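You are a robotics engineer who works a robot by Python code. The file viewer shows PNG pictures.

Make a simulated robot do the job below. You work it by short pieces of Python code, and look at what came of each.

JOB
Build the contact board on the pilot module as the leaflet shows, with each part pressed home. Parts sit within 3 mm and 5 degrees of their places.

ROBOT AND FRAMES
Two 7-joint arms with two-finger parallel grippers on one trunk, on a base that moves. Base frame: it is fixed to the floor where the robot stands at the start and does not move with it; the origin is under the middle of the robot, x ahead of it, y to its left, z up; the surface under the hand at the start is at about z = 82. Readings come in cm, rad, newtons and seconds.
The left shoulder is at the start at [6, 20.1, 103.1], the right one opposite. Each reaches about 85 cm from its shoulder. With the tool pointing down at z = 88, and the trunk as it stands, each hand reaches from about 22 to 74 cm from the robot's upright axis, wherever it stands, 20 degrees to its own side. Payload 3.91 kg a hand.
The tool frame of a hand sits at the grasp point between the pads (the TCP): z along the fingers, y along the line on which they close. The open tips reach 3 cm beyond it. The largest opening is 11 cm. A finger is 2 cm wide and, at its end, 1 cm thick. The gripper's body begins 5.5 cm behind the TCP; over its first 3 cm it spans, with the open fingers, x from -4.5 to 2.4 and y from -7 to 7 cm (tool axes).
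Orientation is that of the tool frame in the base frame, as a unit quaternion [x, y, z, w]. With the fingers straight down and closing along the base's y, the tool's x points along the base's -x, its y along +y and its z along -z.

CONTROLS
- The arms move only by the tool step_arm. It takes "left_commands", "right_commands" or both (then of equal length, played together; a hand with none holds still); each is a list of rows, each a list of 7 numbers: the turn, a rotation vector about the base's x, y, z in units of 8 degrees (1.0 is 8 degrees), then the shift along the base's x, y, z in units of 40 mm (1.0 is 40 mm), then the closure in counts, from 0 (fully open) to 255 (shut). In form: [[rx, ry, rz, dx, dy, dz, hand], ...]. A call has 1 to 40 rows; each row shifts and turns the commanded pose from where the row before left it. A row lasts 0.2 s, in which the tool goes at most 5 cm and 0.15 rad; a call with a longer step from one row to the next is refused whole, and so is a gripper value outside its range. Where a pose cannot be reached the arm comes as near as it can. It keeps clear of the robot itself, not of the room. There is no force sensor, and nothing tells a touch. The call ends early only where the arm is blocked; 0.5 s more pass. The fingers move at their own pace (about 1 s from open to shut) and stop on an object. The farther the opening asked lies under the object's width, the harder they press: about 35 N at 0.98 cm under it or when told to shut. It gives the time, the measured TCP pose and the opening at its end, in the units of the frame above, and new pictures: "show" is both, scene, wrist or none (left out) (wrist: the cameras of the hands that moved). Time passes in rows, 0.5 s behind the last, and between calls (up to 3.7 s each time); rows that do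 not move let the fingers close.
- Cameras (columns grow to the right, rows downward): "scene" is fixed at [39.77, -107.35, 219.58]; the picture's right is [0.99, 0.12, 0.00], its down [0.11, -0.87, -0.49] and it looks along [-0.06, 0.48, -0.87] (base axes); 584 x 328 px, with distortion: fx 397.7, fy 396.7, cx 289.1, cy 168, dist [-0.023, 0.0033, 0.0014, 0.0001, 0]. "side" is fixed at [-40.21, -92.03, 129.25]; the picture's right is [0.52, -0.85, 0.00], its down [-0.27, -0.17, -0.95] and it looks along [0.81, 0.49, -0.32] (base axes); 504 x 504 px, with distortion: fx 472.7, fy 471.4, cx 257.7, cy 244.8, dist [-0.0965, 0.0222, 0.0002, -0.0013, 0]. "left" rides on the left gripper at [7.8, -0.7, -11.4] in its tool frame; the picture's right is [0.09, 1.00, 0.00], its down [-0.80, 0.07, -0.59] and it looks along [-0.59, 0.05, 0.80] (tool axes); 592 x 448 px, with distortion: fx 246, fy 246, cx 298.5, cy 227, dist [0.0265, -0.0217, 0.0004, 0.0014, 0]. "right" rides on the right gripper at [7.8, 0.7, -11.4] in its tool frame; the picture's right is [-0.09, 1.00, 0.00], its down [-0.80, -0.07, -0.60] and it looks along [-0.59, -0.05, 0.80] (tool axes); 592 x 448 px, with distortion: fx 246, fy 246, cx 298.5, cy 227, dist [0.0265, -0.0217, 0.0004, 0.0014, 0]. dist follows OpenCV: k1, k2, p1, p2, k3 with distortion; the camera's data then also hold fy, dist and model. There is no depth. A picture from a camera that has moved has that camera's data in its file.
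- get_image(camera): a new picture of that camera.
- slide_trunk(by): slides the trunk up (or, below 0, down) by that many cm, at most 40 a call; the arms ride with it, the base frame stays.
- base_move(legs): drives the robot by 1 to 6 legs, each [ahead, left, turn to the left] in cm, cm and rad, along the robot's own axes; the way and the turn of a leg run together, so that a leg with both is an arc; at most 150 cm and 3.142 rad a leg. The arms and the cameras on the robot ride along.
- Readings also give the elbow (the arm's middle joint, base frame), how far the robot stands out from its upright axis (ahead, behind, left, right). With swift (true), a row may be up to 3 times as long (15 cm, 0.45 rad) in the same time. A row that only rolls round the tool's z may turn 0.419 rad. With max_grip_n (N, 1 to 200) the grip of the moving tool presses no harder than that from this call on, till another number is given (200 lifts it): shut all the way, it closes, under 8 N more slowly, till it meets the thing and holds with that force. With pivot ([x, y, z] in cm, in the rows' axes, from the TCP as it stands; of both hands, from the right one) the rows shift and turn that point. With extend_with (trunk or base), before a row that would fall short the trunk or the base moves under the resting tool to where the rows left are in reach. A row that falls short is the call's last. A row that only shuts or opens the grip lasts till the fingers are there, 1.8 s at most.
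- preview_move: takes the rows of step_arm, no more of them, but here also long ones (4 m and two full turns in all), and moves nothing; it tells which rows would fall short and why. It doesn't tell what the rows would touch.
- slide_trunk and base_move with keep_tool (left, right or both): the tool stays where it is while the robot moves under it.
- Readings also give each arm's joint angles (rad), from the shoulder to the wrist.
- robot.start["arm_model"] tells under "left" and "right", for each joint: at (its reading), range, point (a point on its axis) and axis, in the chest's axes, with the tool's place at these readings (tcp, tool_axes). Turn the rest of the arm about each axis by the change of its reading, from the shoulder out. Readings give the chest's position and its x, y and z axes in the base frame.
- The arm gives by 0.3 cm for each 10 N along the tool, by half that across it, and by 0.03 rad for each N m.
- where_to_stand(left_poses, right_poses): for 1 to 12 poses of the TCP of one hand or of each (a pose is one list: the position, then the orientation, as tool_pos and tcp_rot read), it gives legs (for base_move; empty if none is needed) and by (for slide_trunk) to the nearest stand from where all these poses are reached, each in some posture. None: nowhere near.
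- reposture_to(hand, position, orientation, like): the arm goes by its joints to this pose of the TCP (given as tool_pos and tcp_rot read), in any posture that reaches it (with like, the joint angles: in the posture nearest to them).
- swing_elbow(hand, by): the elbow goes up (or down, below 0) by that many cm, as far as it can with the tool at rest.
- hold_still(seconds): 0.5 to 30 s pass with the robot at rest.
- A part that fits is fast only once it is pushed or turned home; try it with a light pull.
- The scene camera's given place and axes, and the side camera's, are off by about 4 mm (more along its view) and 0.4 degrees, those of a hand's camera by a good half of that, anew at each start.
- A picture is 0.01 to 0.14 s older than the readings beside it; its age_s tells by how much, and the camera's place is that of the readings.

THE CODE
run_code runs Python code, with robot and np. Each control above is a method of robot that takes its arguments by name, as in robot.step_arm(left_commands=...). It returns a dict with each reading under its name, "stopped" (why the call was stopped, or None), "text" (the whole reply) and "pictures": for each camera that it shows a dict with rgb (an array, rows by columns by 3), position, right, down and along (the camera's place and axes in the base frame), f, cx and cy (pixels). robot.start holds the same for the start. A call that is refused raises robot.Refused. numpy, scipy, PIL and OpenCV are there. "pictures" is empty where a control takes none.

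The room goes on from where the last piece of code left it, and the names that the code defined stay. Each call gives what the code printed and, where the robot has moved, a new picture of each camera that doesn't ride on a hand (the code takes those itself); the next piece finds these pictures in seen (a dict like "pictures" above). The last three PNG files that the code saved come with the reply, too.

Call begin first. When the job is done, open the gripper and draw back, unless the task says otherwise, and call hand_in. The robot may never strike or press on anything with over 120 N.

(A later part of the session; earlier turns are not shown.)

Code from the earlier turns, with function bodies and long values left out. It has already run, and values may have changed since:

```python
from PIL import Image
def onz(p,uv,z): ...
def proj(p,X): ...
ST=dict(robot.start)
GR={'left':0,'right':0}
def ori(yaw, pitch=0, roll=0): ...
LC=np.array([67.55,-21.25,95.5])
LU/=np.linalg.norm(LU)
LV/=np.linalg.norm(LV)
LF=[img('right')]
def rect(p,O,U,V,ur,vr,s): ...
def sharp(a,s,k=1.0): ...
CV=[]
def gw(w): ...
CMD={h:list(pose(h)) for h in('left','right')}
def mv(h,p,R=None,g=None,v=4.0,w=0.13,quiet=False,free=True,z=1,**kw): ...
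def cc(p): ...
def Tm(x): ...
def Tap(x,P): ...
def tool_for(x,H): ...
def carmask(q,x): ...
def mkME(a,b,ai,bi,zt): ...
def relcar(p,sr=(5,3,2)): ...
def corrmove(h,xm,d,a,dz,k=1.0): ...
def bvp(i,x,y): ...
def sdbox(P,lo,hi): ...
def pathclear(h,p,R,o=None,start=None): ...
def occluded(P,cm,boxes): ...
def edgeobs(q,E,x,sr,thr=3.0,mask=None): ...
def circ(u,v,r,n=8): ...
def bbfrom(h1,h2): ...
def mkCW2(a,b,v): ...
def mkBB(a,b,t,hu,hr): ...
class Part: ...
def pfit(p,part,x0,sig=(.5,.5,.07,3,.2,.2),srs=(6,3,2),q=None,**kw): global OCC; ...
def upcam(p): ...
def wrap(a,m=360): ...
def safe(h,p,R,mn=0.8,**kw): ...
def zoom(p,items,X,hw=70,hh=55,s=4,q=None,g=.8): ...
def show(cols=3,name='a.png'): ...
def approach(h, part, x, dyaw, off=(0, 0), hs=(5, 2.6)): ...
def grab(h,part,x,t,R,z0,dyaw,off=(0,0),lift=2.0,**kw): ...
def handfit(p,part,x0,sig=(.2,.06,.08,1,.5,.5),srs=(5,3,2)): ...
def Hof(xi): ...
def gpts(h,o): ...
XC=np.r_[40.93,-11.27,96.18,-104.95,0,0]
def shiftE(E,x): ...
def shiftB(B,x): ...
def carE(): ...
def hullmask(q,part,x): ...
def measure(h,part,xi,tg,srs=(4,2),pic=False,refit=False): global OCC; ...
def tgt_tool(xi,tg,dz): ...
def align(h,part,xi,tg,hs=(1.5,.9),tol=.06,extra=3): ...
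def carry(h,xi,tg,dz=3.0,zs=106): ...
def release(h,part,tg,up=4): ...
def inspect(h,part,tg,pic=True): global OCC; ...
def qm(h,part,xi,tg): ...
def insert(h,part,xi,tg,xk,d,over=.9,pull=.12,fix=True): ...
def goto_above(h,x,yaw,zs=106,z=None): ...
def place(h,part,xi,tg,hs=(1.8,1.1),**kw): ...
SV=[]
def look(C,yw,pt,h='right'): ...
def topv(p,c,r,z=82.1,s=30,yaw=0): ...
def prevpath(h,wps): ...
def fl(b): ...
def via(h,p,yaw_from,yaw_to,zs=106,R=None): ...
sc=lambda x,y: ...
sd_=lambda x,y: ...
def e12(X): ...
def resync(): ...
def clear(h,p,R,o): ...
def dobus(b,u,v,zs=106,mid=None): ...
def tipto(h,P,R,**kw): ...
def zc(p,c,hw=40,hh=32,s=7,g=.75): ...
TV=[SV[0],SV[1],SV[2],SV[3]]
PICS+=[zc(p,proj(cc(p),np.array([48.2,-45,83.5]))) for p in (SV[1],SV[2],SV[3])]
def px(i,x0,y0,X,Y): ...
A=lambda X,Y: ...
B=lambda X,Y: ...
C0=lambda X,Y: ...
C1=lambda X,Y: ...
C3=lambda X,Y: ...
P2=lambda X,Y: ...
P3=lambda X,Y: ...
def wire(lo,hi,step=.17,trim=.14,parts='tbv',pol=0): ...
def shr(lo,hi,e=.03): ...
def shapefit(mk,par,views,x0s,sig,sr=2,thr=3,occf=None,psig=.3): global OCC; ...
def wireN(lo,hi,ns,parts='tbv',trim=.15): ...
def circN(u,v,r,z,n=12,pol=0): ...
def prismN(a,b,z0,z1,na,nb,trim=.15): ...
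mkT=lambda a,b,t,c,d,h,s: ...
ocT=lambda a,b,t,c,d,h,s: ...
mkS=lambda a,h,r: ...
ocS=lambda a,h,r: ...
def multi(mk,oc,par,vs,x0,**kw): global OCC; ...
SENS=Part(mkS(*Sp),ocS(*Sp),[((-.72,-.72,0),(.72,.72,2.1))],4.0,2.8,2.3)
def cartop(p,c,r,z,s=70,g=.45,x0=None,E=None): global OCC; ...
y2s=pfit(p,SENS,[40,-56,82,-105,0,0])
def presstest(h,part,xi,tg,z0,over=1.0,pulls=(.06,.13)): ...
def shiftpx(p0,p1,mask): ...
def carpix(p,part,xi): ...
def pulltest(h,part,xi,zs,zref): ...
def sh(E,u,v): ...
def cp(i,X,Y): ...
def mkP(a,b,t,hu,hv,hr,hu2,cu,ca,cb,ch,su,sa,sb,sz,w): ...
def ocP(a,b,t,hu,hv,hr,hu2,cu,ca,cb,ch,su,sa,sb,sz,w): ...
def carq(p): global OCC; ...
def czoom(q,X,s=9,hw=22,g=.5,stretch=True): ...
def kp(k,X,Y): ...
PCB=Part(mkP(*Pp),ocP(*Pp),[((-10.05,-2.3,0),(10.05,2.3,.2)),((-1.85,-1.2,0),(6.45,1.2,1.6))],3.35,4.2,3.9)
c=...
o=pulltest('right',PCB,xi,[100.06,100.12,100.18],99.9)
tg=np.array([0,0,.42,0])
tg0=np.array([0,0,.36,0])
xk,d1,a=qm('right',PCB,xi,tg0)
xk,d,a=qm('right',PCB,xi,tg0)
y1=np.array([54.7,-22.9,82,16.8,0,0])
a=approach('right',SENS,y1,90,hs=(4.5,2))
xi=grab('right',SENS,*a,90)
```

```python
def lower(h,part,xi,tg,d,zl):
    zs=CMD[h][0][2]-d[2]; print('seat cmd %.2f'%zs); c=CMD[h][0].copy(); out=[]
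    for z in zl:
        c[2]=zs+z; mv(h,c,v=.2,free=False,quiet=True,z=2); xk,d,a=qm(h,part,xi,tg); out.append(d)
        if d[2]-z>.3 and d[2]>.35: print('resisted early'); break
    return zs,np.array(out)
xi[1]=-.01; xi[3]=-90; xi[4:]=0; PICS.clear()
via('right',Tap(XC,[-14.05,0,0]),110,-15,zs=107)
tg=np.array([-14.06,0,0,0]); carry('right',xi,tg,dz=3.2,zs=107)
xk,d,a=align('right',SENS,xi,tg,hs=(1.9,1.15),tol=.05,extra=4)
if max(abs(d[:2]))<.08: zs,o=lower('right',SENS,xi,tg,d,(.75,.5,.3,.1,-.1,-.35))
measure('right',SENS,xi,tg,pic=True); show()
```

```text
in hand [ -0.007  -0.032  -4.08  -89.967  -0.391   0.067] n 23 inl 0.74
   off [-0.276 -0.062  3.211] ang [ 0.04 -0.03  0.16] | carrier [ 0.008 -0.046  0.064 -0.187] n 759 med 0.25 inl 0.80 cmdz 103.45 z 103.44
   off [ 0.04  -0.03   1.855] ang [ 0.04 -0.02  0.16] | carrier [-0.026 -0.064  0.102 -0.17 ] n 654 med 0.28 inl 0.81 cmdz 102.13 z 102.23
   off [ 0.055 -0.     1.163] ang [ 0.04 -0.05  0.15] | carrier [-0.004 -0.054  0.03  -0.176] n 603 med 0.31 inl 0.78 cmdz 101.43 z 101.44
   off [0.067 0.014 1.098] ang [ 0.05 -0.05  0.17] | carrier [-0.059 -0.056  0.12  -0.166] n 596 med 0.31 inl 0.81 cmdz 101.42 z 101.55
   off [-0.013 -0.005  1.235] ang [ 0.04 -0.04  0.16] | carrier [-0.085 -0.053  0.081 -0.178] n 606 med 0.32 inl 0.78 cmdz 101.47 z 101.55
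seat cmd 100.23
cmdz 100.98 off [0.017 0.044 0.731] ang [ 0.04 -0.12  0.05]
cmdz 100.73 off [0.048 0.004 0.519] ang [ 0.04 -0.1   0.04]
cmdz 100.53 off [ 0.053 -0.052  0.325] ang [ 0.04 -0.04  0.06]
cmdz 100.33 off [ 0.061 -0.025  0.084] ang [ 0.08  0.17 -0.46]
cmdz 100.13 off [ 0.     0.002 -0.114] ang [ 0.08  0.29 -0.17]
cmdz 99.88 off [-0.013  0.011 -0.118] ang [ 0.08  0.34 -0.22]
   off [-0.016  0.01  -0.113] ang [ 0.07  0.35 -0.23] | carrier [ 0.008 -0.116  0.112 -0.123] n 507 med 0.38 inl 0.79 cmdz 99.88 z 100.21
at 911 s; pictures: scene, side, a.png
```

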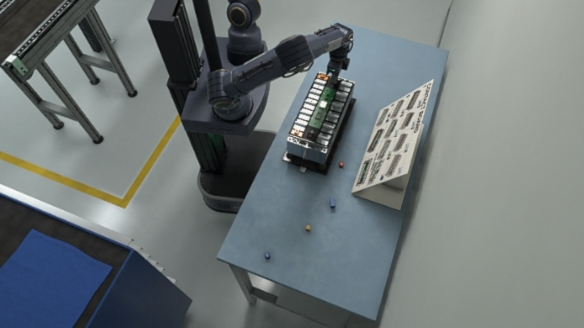

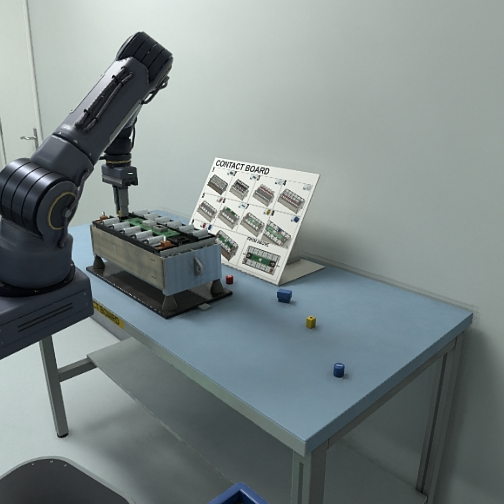

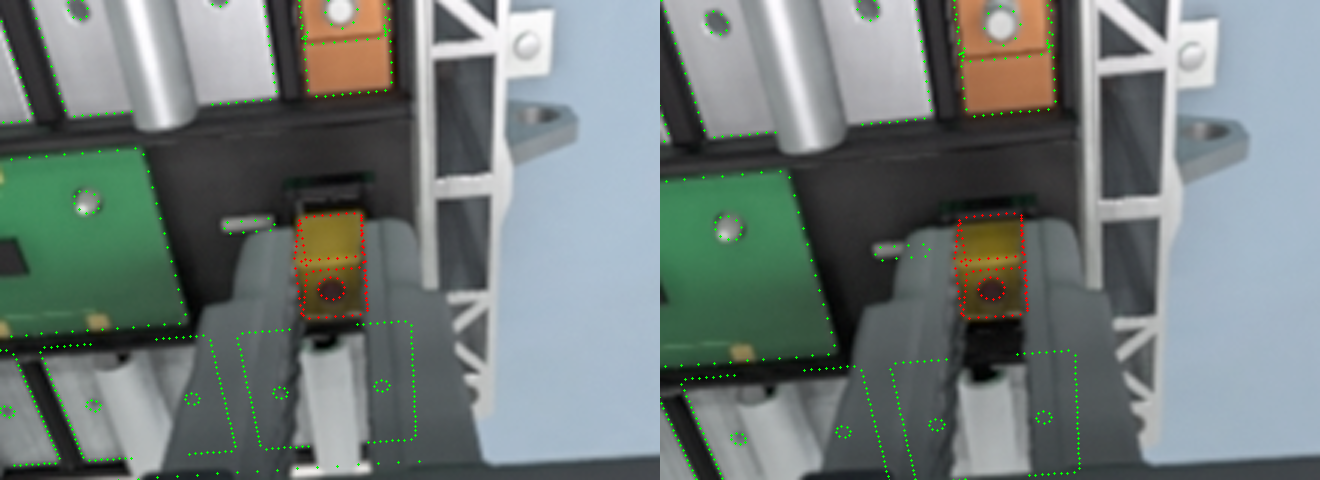

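```python
def finish(h,part,xi,tg,zseat,over=.75,pull=.11,up=4.5,tol=.03):
    c=CMD[h][0].copy(); out=[]
    for z in(-over,-.08,pull,-.1):
        c[2]=zseat+z; mv(h,c,v=.22,free=False,quiet=True,z=2); xk,d,a=qm(h,part,xi,tg); out.append(d)
    out=np.array(out)
    if np.abs(out[1:]-out[1]).max()>tol: print('CHECK: moved, not released'); return False
    release(h,part,tg,up=up); inspect(h,part,tg); return True
if finish('right',SENS,xi,tg,100.13):
    r1=PICS.pop(); PICS.clear()
    y2s[2]=82; y2s[4:]=0
    goto_above('right',y2s,y2s[3]+90,zs=107)
    a=approach('right',SENS,y2s,90,hs=(4.5,2)); xi=grab('right',SENS,*a,90); PICS.insert(0,r1)
show()
```

```text
cmdz 99.38 off [-0.012  0.011 -0.126] ang [ 0.05  0.21 -0.11]
cmdz 100.05 off [-0.011  0.01  -0.123] ang [ 0.06  0.21 -0.2 ]
cmdz 100.24 off [-0.012  0.01  -0.12 ] ang [ 0.06  0.22 -0.22]
cmdz 100.03 off [-0.011  0.01  -0.123] ang [ 0.06  0.21 -0.21]
   placed off [-0.049  0.042  0.125] yaw 0.79 n 79 inl 0.92
fit [  39.997  -56.012   81.986 -103.571    0.018   -0.048   -0.   ] n 81 med px 0.17 in 1.00
   tcp in part [ 0.237 -0.019  8.61 ] dyaw -0.44
fit [  39.936  -56.036   81.991 -104.636   -0.003   -0.093   -0.   ] n 80 med px 0.21 in 0.91
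   tcp in part [-0.003 -0.195  6.196] dyaw 1.13
   at [ 40.02 -55.98  86.04] cmd [ 40.247 -55.887  86.08 ]
   grip 1.28
   open 1.28
fit [ -0.022  -0.034  -4.05  -90.142  -0.623   0.102   0.   ] n 27 med px 0.44 in 0.70
at 932 s; pictures: scene, side, a.png
```

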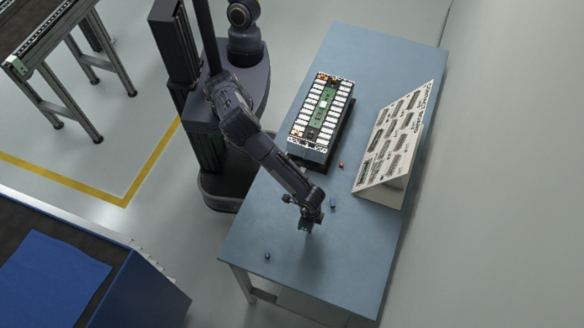

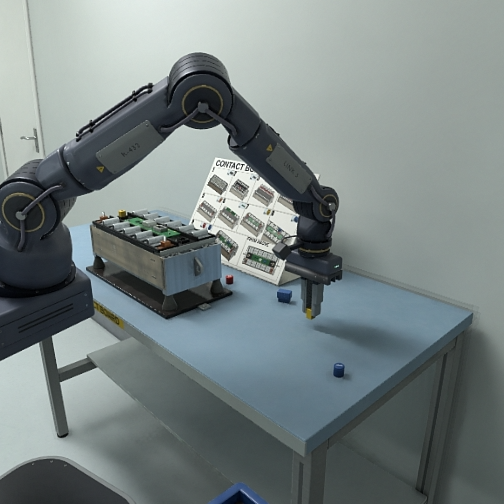

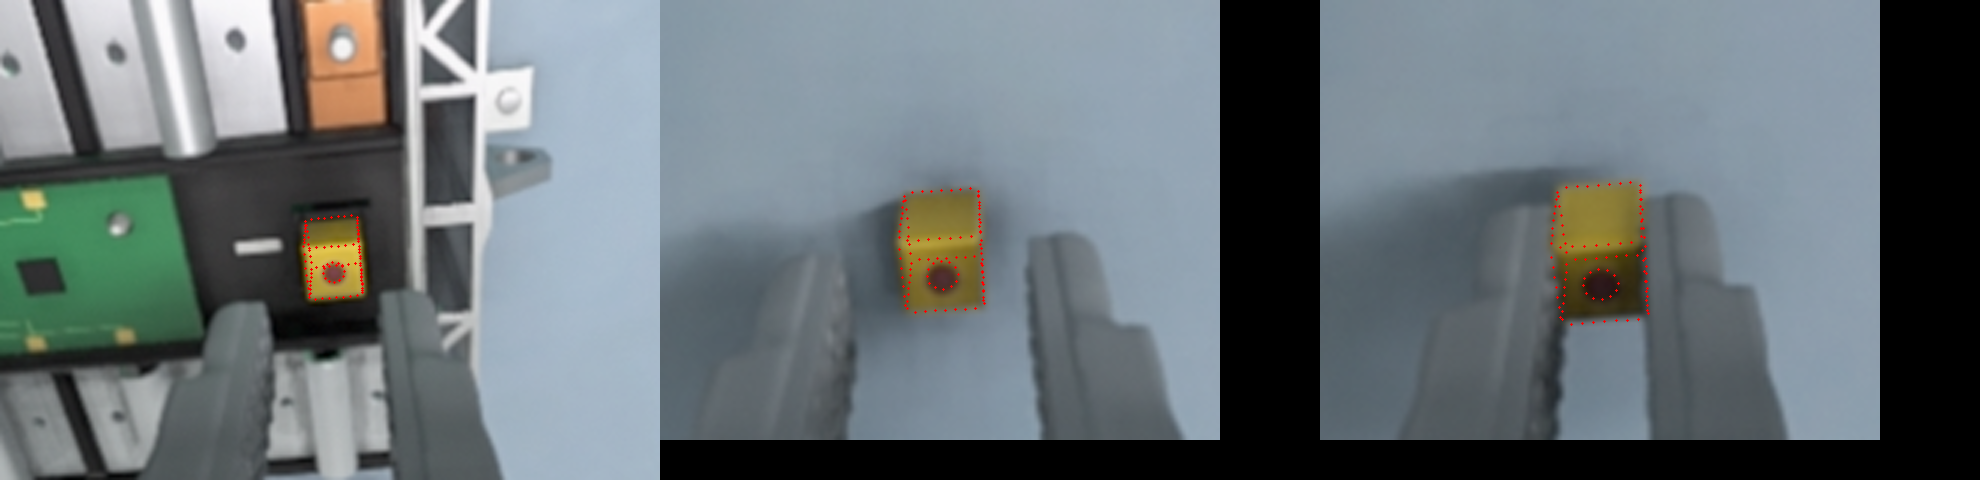

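```python
xi[1]=-.015; xi[3]=-90; xi[4:]=0; PICS.clear()
tg=np.array([14.05,0,0,0]); carry('right',xi,tg,dz=3.2,zs=107)
xk,d,a=align('right',SENS,xi,tg,hs=(1.9,1.15),tol=.05,extra=4); PICS.clear()
if max(abs(d[:2]))<.08:
    zs,o=lower('right',SENS,xi,tg,d,(.75,.45,.15,-.1,-.35))
    if o[-1][2]<.05: ok=finish('right',SENS,xi,tg,zs+o[-1][2])
if not PICS: measure('right',SENS,xi,tg,pic=True)
show()
```

```text
in hand [ -0.06   -0.034  -4.044 -89.994  -0.555   0.061] n 25 inl 0.72
   off [ 0.101 -0.152  3.309] ang [ 0.   -0.27 -0.01] | carrier [-0.022  0.009  0.062  0.138] n 767 med 0.28 inl 0.79 cmdz 103.46 z 103.57
   off [0.007 0.021 1.878] ang [ 0.02 -0.25 -0.05] | carrier [0.083 0.072 0.093 0.098] n 680 med 0.29 inl 0.77 cmdz 102.05 z 102.13
   off [-0.034  0.063  1.201] ang [-0.   -0.34  0.04] | carrier [-0.032  0.128  0.054  0.152] n 599 med 0.34 inl 0.76 cmdz 101.32 z 101.4
   off [ 0.093 -0.031  1.11 ] ang [-0.02 -0.33  0.05] | carrier [0.012 0.073 0.013 0.147] n 597 med 0.35 inl 0.74 cmdz 101.27 z 101.32
   off [0.039 0.046 1.159] ang [-0.   -0.33  0.05] | carrier [ 0.115  0.068 -0.009  0.142] n 612 med 0.36 inl 0.73 cmdz 101.31 z 101.28
seat cmd 100.15
cmdz 100.90 off [ 0.02  -0.007  0.744] ang [-0.01 -0.32  0.04]
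cmdz 100.60 off [ 0.004 -0.027  0.418] ang [-0.01 -0.33  0.05]
cmdz 100.30 off [-0.012  0.014  0.091] ang [-0.01 -0.33  0.05]
cmdz 100.05 off [ 0.048  0.035 -0.033] ang [ 0.   -0.42  0.06]
cmdz 99.80 off [ 0.047  0.035 -0.035] ang [-0.  -0.5  0.1]
cmdz 99.37 off [ 0.046  0.036 -0.037] ang [ 0.   -0.55  0.16]
cmdz 100.04 off [ 0.049  0.036 -0.031] ang [-0.01 -0.36  0.02]
cmdz 100.23 off [ 0.048  0.036 -0.03 ] ang [-0.03 -0.43  0.05]
cmdz 100.02 off [ 0.047  0.037 -0.029] ang [-0.03 -0.47  0.09]
   placed off [0.003 0.072 0.126] yaw -0.60 n 79 inl 0.92
at 958 s; pictures: scene, side, a.png
```

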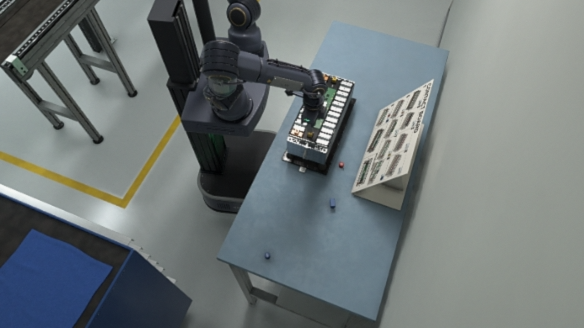

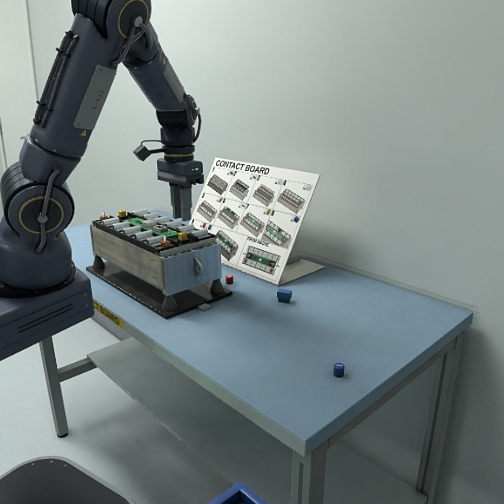

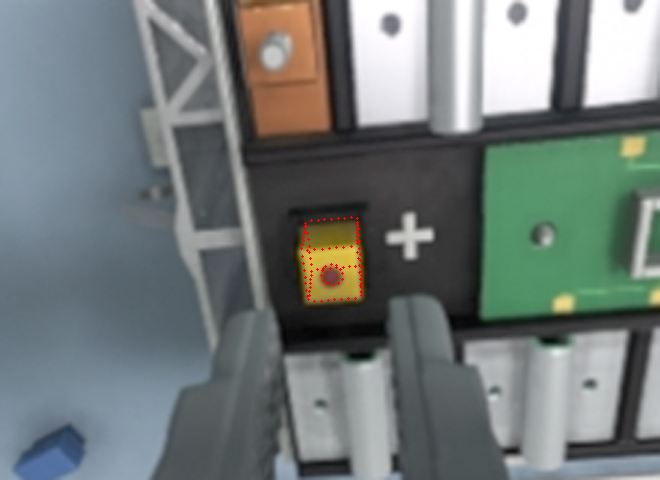

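```python
PL=[TV[1],TV[2],TV[3]]
goto_above('right',np.array([42,-46]),-15,zs=107); GR['right']=gw(7)
SV.clear()
look([34,-46,97],5,12); look([46,-58,97],85,12); look([45,-49,100],30,0)
PL+=SV
PICS[:]=[zc(p,proj(cc(p),np.array([48,-45.3,83.4])),hw=42,hh=40,s=6) for p in SV]
SV2=[]
safe('right',[36,-58,96],ori(-15),quiet=True)
for C,yw,pt in[([20,-62,98],-35,3),([30,-58,98],-110,5)]: SV2.append(look(C,yw,pt))
PICS+=[zc(p,proj(cc(p),np.array([26.7,-67.7,83])),hw=42,hh=40,s=6) for p in SV2]; show(3)
```

```text
at 976 s; pictures: scene, side, a.png
```

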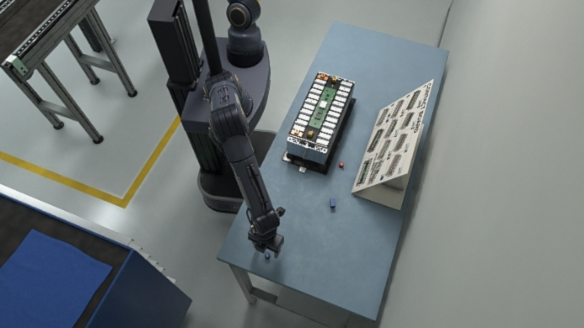

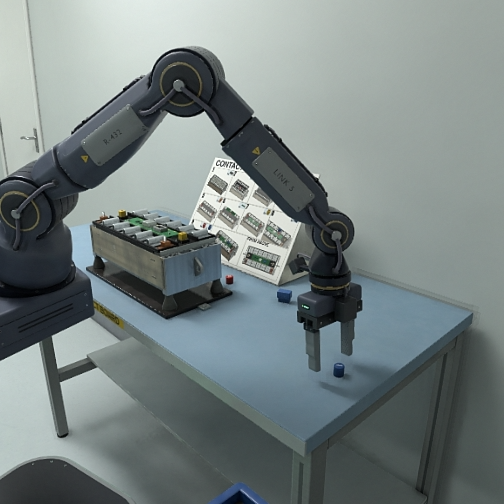

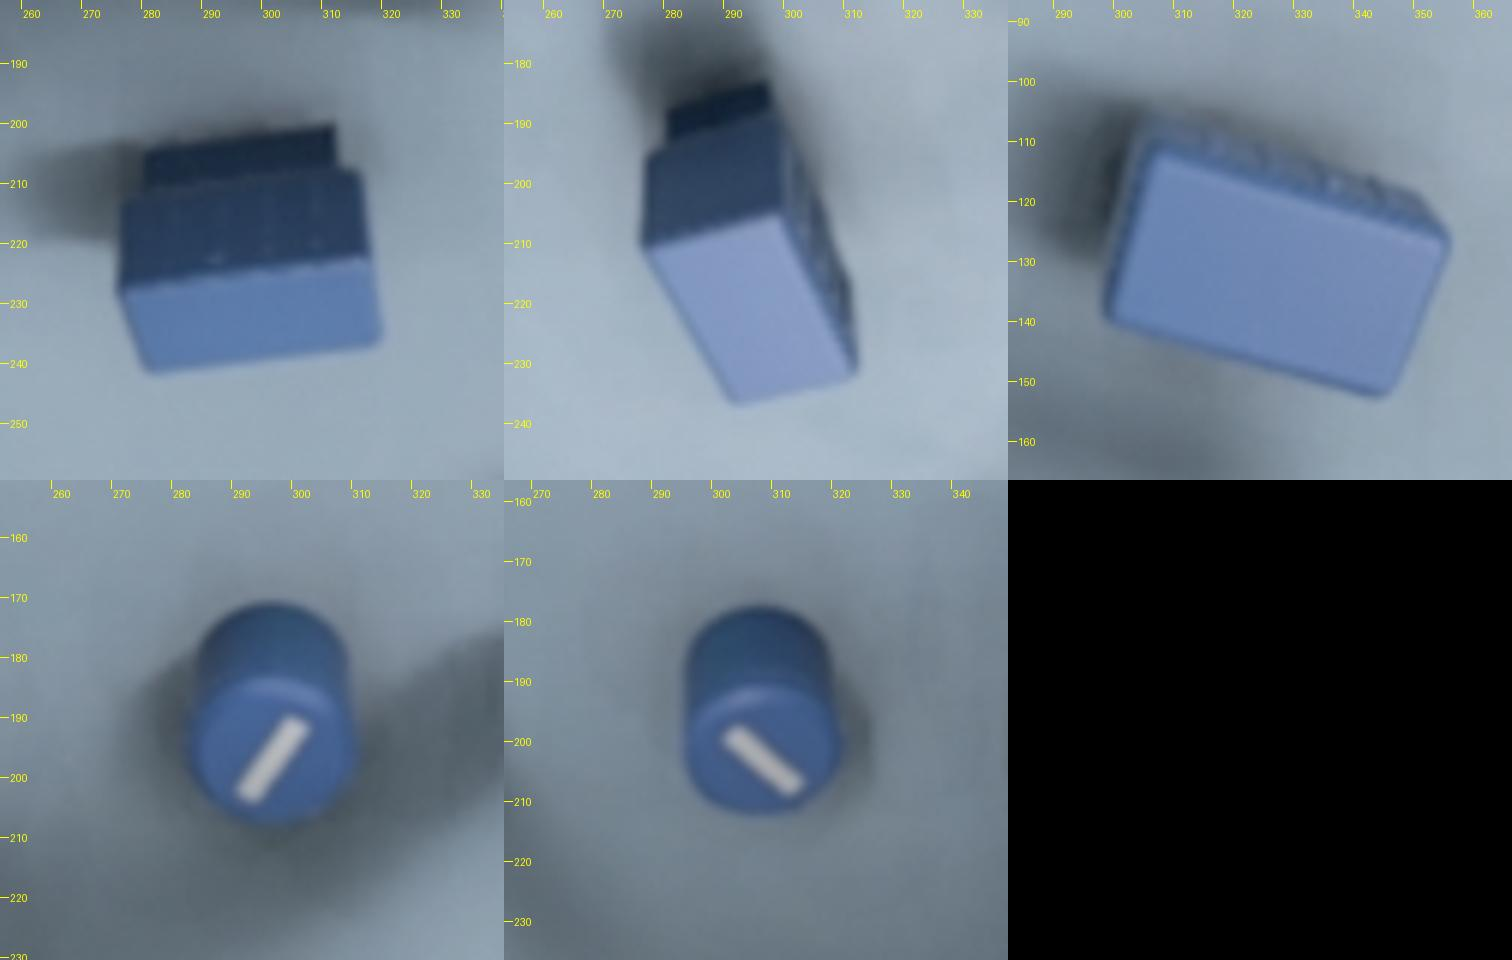

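```python
mkG=lambda a,b,h,an,bn,hn: wireN((-a,-b,hn),(a,b,h),(14,8,7),trim=.22)+wireN((-an,-bn,0),(an,bn,hn),(12,7,3),'bv')
ocG=lambda a,b,h,an,bn,hn: [shr((-a,-b,hn),(a,b,h)),shr((-an,-bn,0),(an,bn,hn+.05))]
plug=np.array([48.1,-45.3,82,-81,0,0]); PICS.clear()
Gp,xs=multi(mkG,ocG,[1.55,.87,2.65,1.27,.66,.95],PL[3:]+PL[1:3],[plug]*5); plug=np.mean(xs,0)
mkC=lambda r,h,a,b: circN(0,0,r-.04,h-.04,28)+circN(0,0,r,0,28)+prismN(a,b,h,h,8,2,trim=.1)
ocC=lambda r,h,a,b: [((-r*c_,-r*s_,.02),(r*c_,r*s_,h-.12)) for c_,s_ in((.93,.3),(.83,.52),(.69,.69),(.52,.83),(.3,.93))]
q=cc(SV2[0]); A_=onz(q,[301,190.5],84);B_=onz(q,[292,203.5],84); print(A_,B_)
blue=np.r_[(A_+B_)[:2]/2,82,np.degrees(np.arctan2(*(A_-B_)[1::-1])),0,0]
Cp,xs=multi(mkC,ocC,[.9,2.0,.6,.14],SV2+[CV[0]],[blue]*3); blue=np.mean(xs,0)
show(3)
P=LC+LU*13+LV*-9.5
a=rect(LF[1],P,LU,LV,(-6.5,6.5),(-3.8,-1.6),130); Image.fromarray(sharp(a,8)).save('b.png')
```

```text
par [1.543 0.843 2.669 1.318 0.703 0.922] rms 0.8887919878346253
[[ 47.999 -45.369  82.043 -80.554   0.062  -0.042]
 [ 48.07  -45.358  82.042 -81.316  -0.047  -0.064]
 [ 48.081 -45.272  81.964 -80.684  -0.049  -0.03 ]
 [ 47.966 -45.236  81.95  -80.461  -0.058   0.057]
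 [ 47.911 -45.239  82.019 -80.289  -0.07   -0.044]]
[ 26.474 -66.986  84.   ] [ 26.856 -68.081  84.   ]
par [0.96  1.789 0.625 0.14 ] rms 0.6885951835928051
[[ 26.756 -67.543  82.007 108.511   0.025   0.019]
 [ 26.733 -67.585  82.012 109.315  -0.022   0.016]
 [ 26.719 -67.738  82.001 108.92   -0.009   0.02 ]]
at 976 s; pictures: a.png, b.png
```

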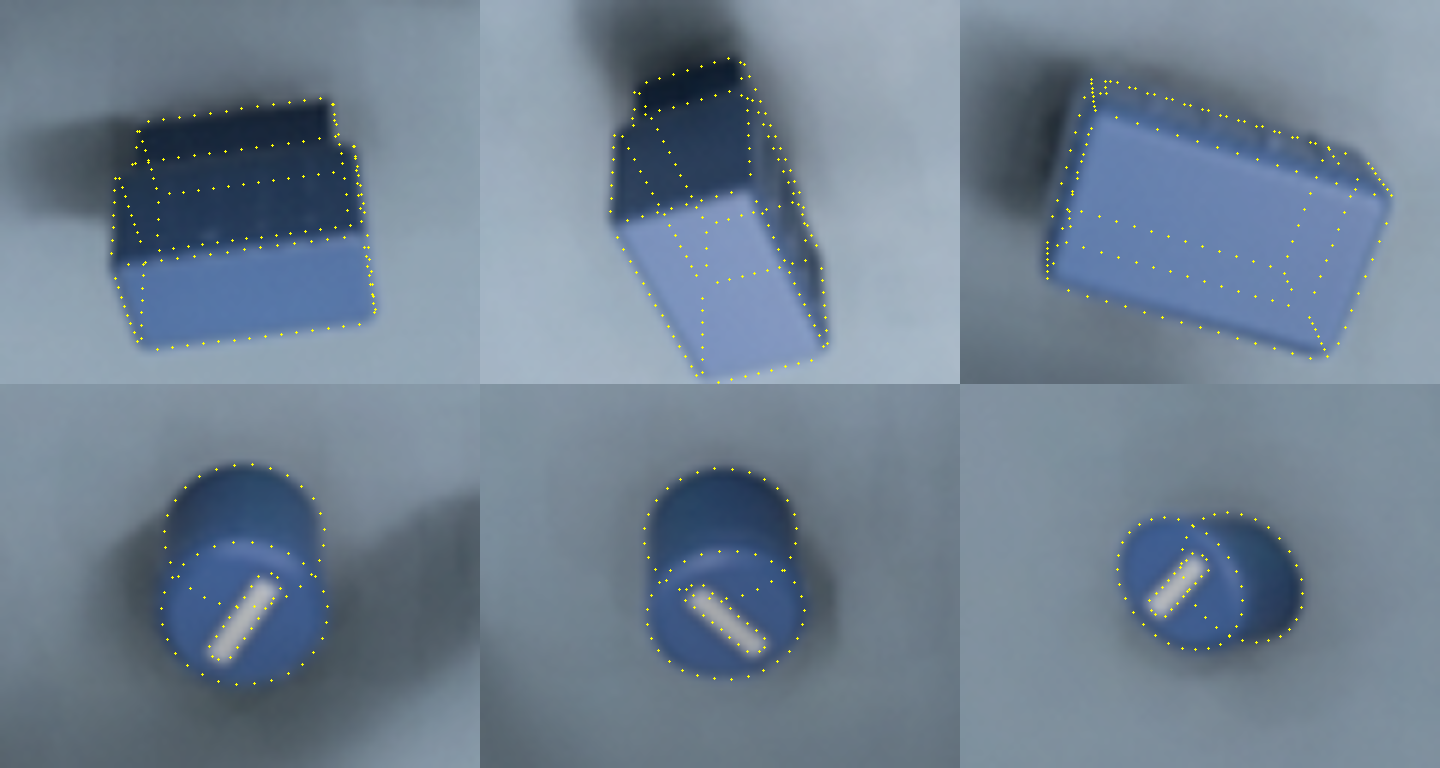

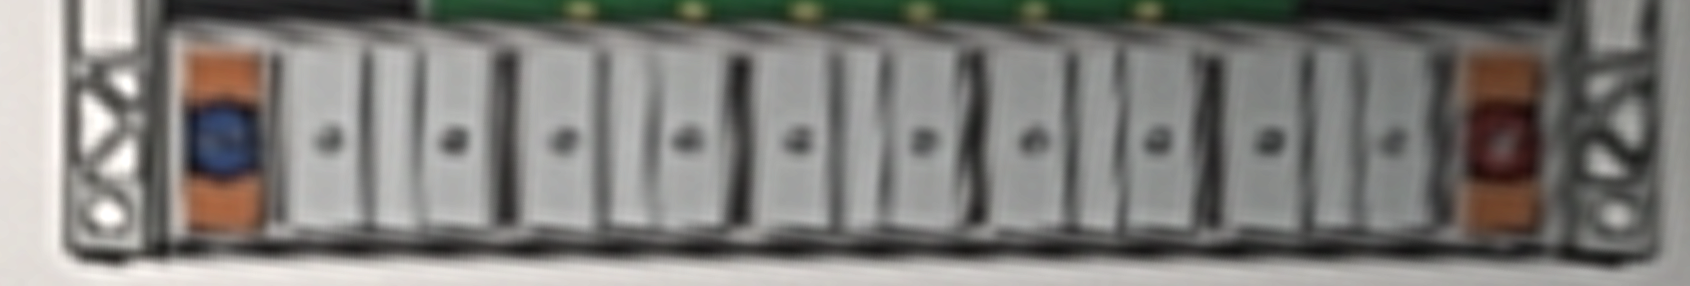

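```python
PLUG=Part(mkG(*Gp),ocG(*Gp),[((-1.6,-.9,0),(1.6,.9,2.72))],4.3,4.6,3.9)
plug[2]=82; plug[4:]=0
goto_above('right',plug,plug[3]+90,zs=97)
a=approach('right',PLUG,plug,90,hs=(4.5,2.2)); xi=grab('right',PLUG,*a,90)
tg=np.array([4.78,0.02,.6,0]); carry('right',xi,tg,dz=3.2,zs=107.5)
xk,d,a=align('right',PLUG,xi,tg,hs=(2.0,1.4),tol=.05,extra=4); show()
```

```text
fit [ 47.999 -45.336  82.006 -80.373   0.1    -0.022  -0.   ] n 92 med px 0.29 in 0.80
   tcp in part [-0.011 -0.015  8.8  ] dyaw -0.22
fit [ 48.014 -45.381  82.057 -80.311   0.215  -0.036   0.   ] n 71 med px 0.29 in 0.89
   tcp in part [-0.02   0.041  6.387] dyaw -0.30
   at [ 48.04 -45.38  86.39] cmd [ 47.971 -45.331  86.3  ]
   grip 3.08
   open 3.08
fit [  0.072  -0.038  -4.36  -89.977   0.49    0.019  -0.   ] n 47 med px 0.17 in 0.94
   in hand [  0.053  -0.003  -4.357 -89.871   0.042  -0.053] n 53 inl 0.85
   off [ 0.078 -0.097  3.26 ] ang [-0.03  0.15  0.11] | carrier [-0.024 -0.016  0.093  0.066] n 1103 med 0.31 inl 0.76 cmdz 104.38 z 104.54
   off [0.035 0.096 1.944] ang [-0.01  0.13  0.11] | carrier [-0.003  0.077  0.076  0.017] n 1055 med 0.33 inl 0.74 cmdz 103.12 z 103.15
   off [ 0.024 -0.013  1.354] ang [-0.02  0.11  0.13] | carrier [0.008 0.051 0.125 0.093] n 996 med 0.31 inl 0.74 cmdz 102.57 z 102.57
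at 995 s; pictures: scene, side, a.png
```

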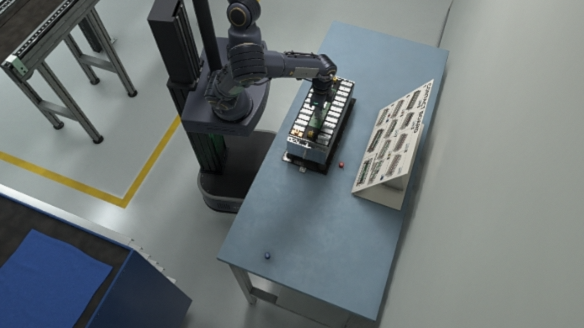

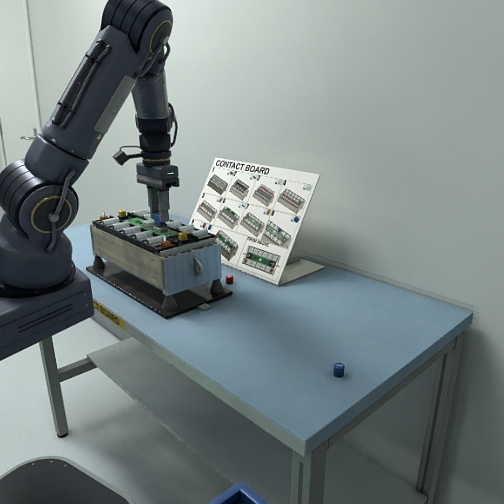

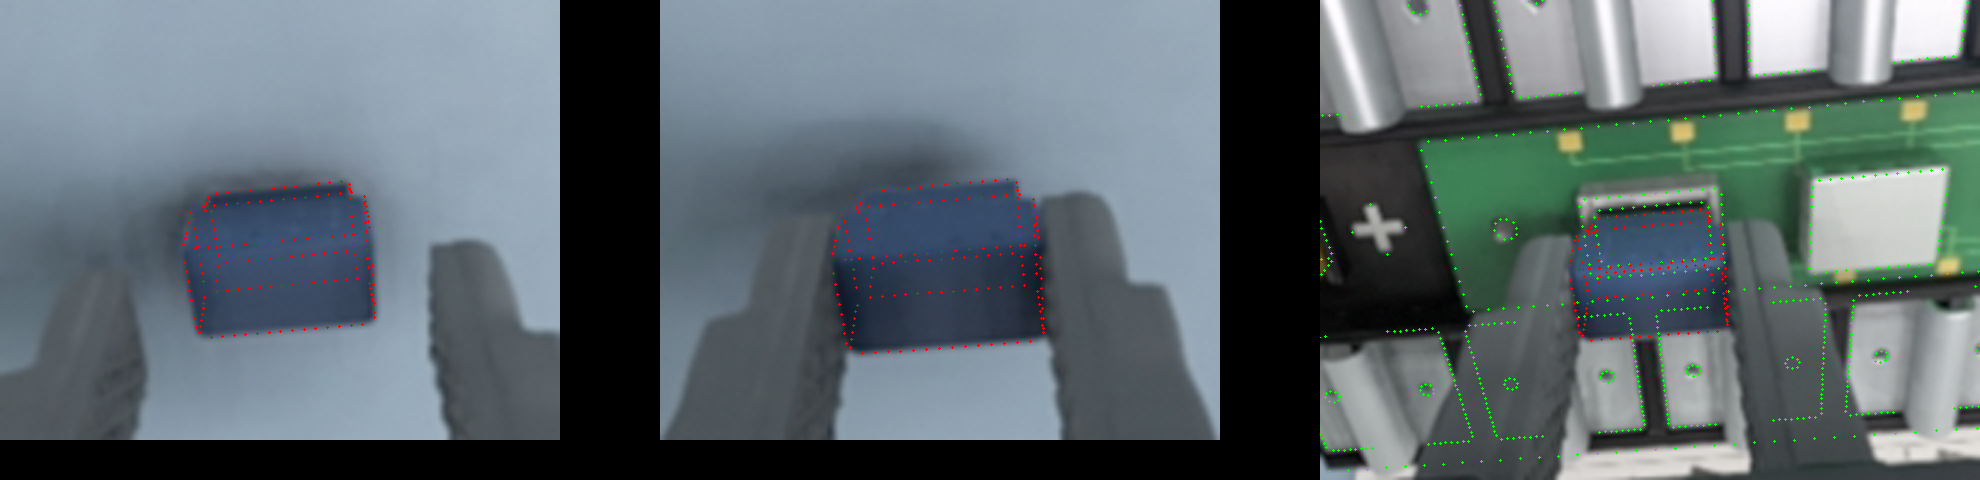

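```python
zs,o=lower('right',PLUG,xi,tg,d,(1.1,.9,.7,.5,.3,.1,-.1,-.35))
measure('right',PLUG,xi,tg,pic=True); show()
```

```text
seat cmd 101.22
cmdz 102.32 off [0.052 0.003 1.037] ang [-0.02  0.12  0.14]
cmdz 102.12 off [0.112 0.029 0.879] ang [-0.01  0.1   0.14]
cmdz 101.92 off [0.068 0.024 0.706] ang [-0.01  0.12  0.17]
cmdz 101.72 off [0.011 0.007 0.429] ang [0.01 0.12 0.05]
cmdz 101.52 off [0.074 0.032 0.278] ang [-0.01  0.1   0.1 ]
cmdz 101.32 off [0.015 0.019 0.006] ang [-0.02  0.09  0.12]
cmdz 101.12 off [ 0.06   0.032 -0.042] ang [-0.01  0.05  0.27]
cmdz 100.87 off [ 0.06   0.031 -0.045] ang [-0.01  0.07  0.29]
   off [ 0.06   0.03  -0.043] ang [-0.01  0.06  0.29] | carrier [0.049 0.018 0.099 0.054] n 787 med 0.32 inl 0.73 cmdz 100.87 z 101.14
at 1007 s; pictures: scene, side, a.png
```

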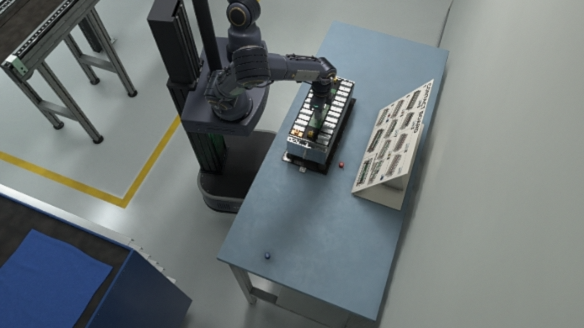

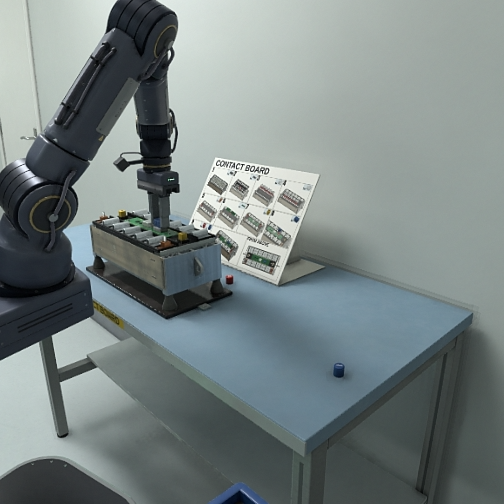

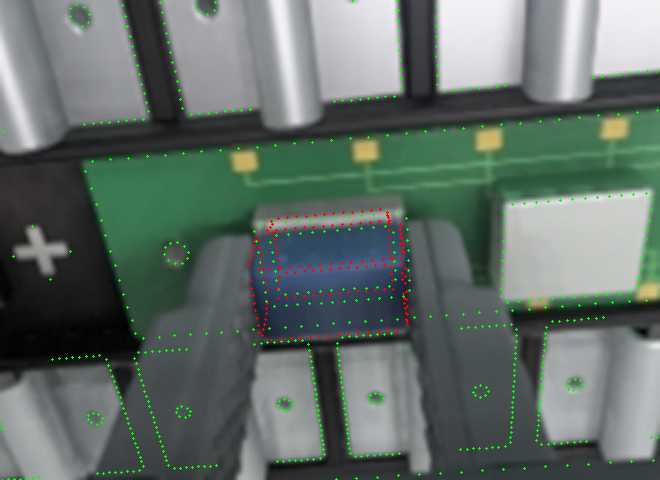

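```python
ok=finish('right',PLUG,xi,tg,101.22,over=.85,pull=.1,tol=.02)
if not PICS: measure('right',PLUG,xi,tg,pic=True)
show()
```

```text
cmdz 100.37 off [ 0.059  0.03  -0.048] ang [-0.02 -0.    0.45]
cmdz 101.14 off [ 0.061  0.03  -0.037] ang [-0.02 -0.03  0.35]
cmdz 101.32 off [ 0.061  0.028 -0.033] ang [-0.04 -0.05  0.34]
cmdz 101.12 off [ 0.062  0.028 -0.035] ang [-0.04 -0.04  0.33]
   placed off [-0.091 -0.116  0.255] yaw 0.43 n 95 inl 0.85
at 1015 s; pictures: scene, side, a.png
```

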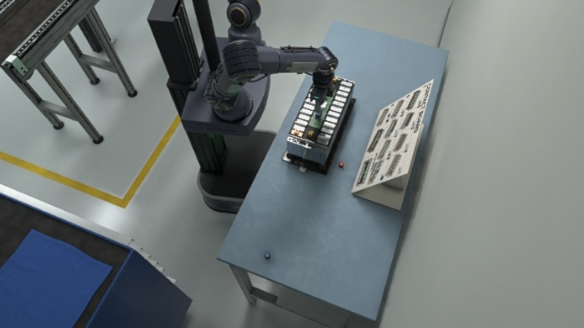

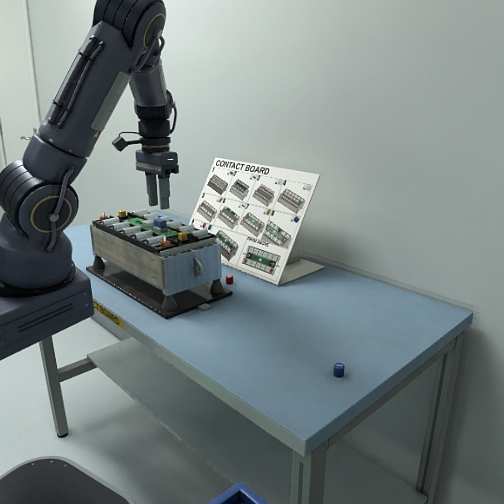

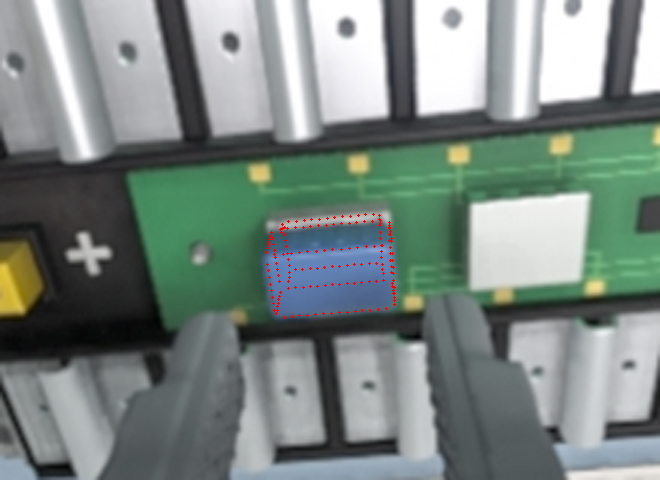

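```python
CAP=Part(mkC(*Cp),ocC(*Cp),[((-.98,-.98,0),(.98,.98,1.85))],3.5,3.3,2.8)
red=np.array([50.5,-28.2,82,0,0,0])
print([(yw,min(min(clear('right',np.r_[red[:2],z],ori(yw),3.3)) for z in(85.5,88,91,94))) for yw in range(-60,220,15)])
blue[2]=82; blue[4:]=0; bl=fl(blue)
goto_above('right',np.array([35,-45]),0,zs=108); goto_above('right',bl,bl[3]+90,zs=100)
a=approach('right',CAP,bl,90,hs=(4.5,2)); xi=grab('right',CAP,*a,90)
safe('right',np.r_[bl[:2],108],CMD['right'][1],quiet=True,z=0); safe('right',[34,-35,108],ori(0),quiet=True,z=0)
tg=np.array([-14.72,-5.11,1.43,0]); carry('right',xi,tg,dz=3.0,zs=108)
xk,d,a=align('right',CAP,xi,tg,hs=(2.2,1.65),tol=.045,extra=4); show()
```

```text
[(-60, -1.2), (-45, -1.2), (-30, -1.2), (-15, -1.2), (0, -1.2), (15, -1.2), (30, -1.0), (45, -1.5), (60, -1.6), (75, -1.2), (90, -1.6), (105, -1.5), (120, -1.0), (135, 0.1), (150, 0.4), (165, 1.0), (180, 0.4), (195, 0.1), (210, -1.0)]
fit [ 26.759 -67.548  82.01  -71.577  -0.026  -0.02   -0.   ] n 60 med px 0.26 in 0.88
   tcp in part [0.034 0.049 7.847] dyaw 0.55
fit [ 26.819 -67.539  82.005 -71.39   -0.02   -0.008  -0.   ] n 61 med px 0.37 in 0.90
   tcp in part [ 0.073 -0.071  5.356] dyaw -0.09
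   at [ 26.81 -67.59  85.43] cmd [ 26.738 -67.487  85.5  ]
   grip 1.79
   open 1.79
fit [  0.043  -0.053  -3.517 -90.14   -0.535   0.346  -0.   ] n 38 med px 0.33 in 0.71
   in hand [  0.035  -0.028  -3.518 -90.043  -0.744   0.297] n 35 inl 0.74
   off [-0.176 -0.149  3.012] ang [-0.07  0.19 -0.1 ] | carrier [ 0.066 -0.136  0.11   0.008] n 533 med 0.22 inl 0.82 cmdz 104.14 z 104.2
   off [0.119 0.064 2.143] ang [-0.1   0.17 -0.02] | carrier [ 0.088 -0.001  0.092 -0.002] n 496 med 0.25 inl 0.79 cmdz 103.33 z 103.36
   off [0.005 0.036 1.641] ang [-0.06  0.17  0.03] | carrier [ 0.052  0.024  0.141 -0.035] n 480 med 0.24 inl 0.79 cmdz 102.84 z 102.83
at 1039 s; pictures: scene, side, a.png
```

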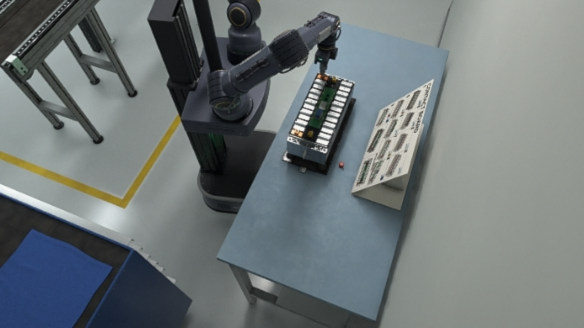

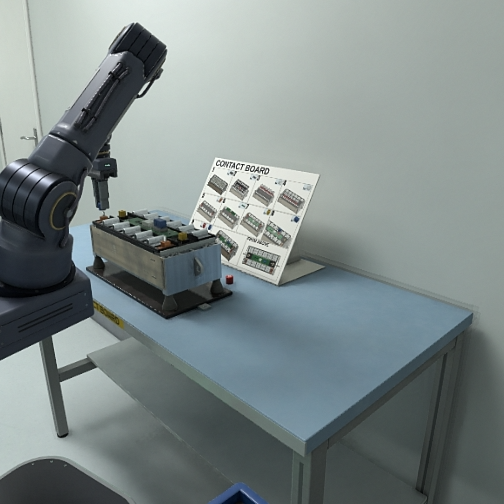

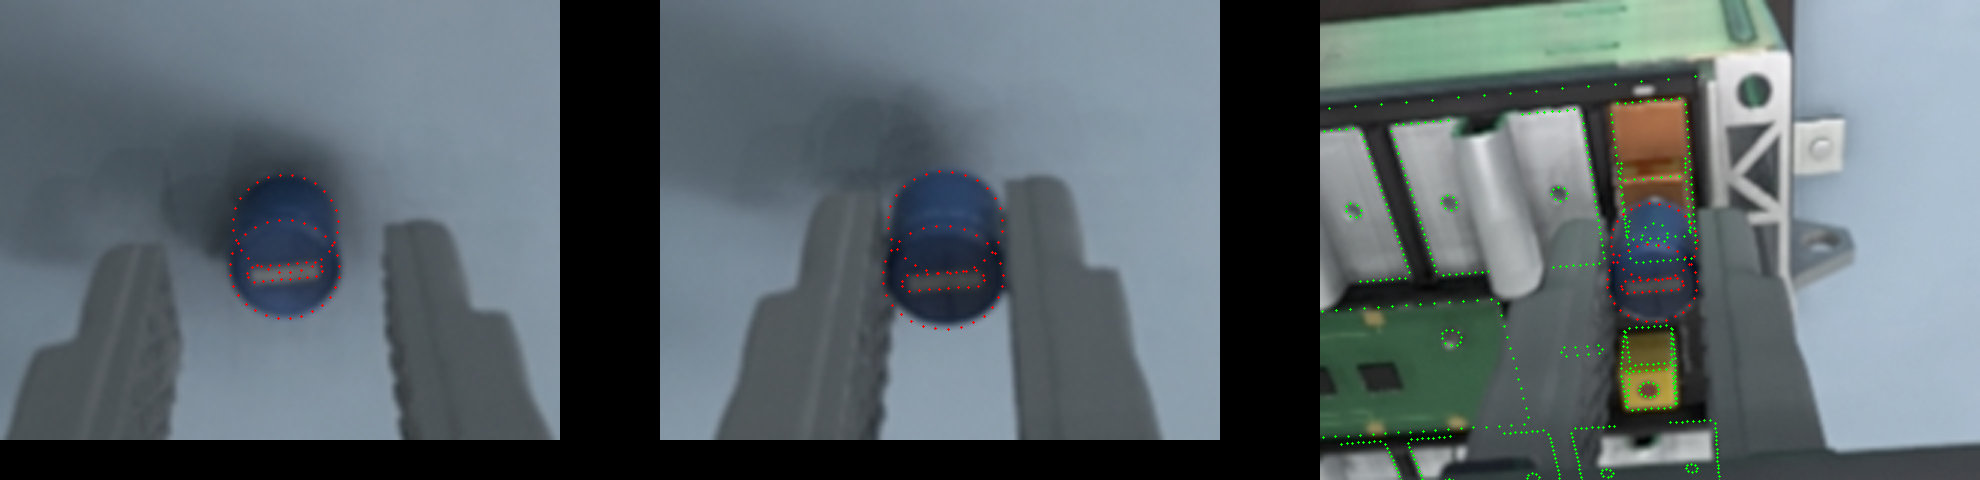

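```python
zs,o=lower('right',CAP,xi,tg,d,(1.35,1.15,.95,.75,.5,.3,.1,-.1,-.35))
measure('right',CAP,xi,tg,pic=True); show()
```

```text
seat cmd 101.20
cmdz 102.55 off [ 0.056 -0.011  1.396] ang [-0.06  0.15  0.05]
cmdz 102.35 off [-0.017  0.019  1.181] ang [-0.04  0.17  0.07]
cmdz 102.15 off [0.046 0.071 0.933] ang [-0.07  0.19 -0.  ]
cmdz 101.95 off [0.05  0.106 0.748] ang [-0.07  0.14 -0.07]
cmdz 101.70 off [0.024 0.091 0.43 ] ang [-0.07  0.09 -0.1 ]
cmdz 101.50 off [0.066 0.049 0.3  ] ang [-0.04  0.12 -0.12]
cmdz 101.30 off [ 0.04   0.088 -0.014] ang [-0.06  0.11 -0.07]
cmdz 101.10 off [ 0.029  0.064 -0.168] ang [-0.1   0.06  0.07]
cmdz 100.85 off [ 0.026  0.052 -0.177] ang [-0.07  0.18  0.08]
   off [ 0.025  0.056 -0.182] ang [-0.08  0.16  0.03] | carrier [ 0.148 -0.069  0.118  0.004] n 326 med 0.28 inl 0.72 cmdz 100.85 z 100.96
at 1053 s; pictures: scene, side, a.png
```

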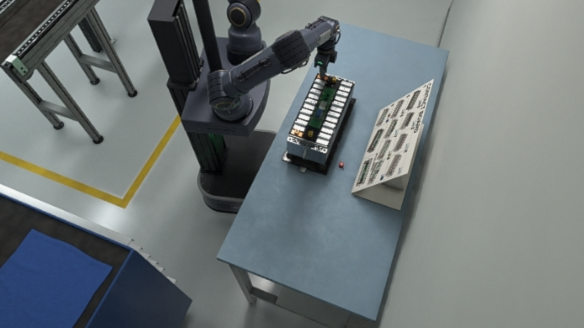

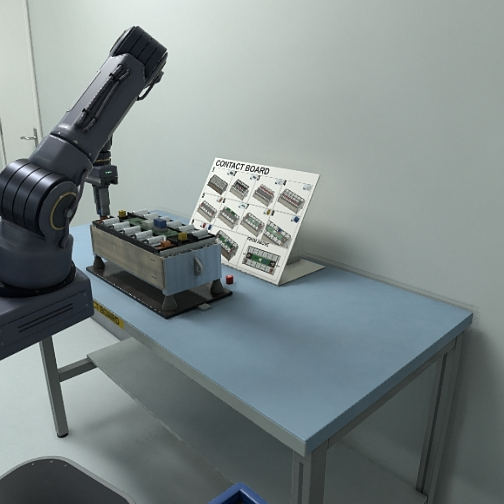

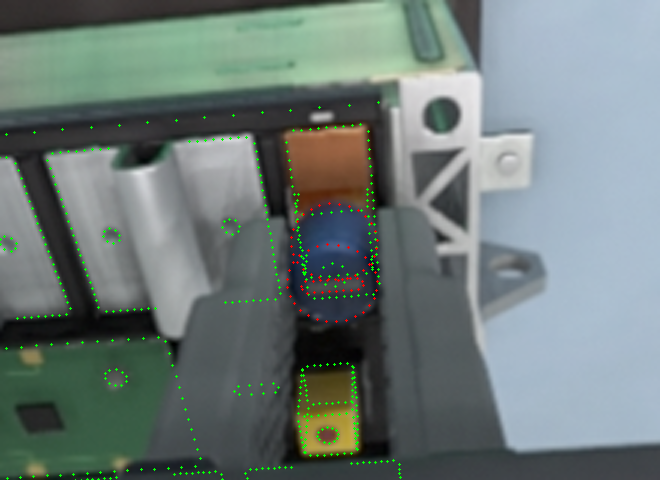

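```python
c=CMD['right'][0].copy(); c[2]=101.07-.8; mv('right',c,v=.2,free=False,quiet=True,z=2); qm('right',CAP,xi,tg)
o=pulltest('right',CAP,xi,[101.08,101.16],100.97); xk,d1,a=qm('right',CAP,xi,tg)
c[2]=100.95; mv('right',c,v=.2,free=False,quiet=True,z=2); xk,d,a=qm('right',CAP,xi,tg)
```

```text
cmdz 100.27 off [ 0.023  0.06  -0.172] ang [-0.1   0.23  0.08]
   pull 101.08:0.36px 101.16:0.20px
cmdz 101.16 off [ 0.064  0.119 -0.134] ang [-0.08  0.28  0.09]
cmdz 100.95 off [ 0.066  0.124 -0.136] ang [-0.09  0.25  0.02]
at 1060 s; pictures: scene, side
```

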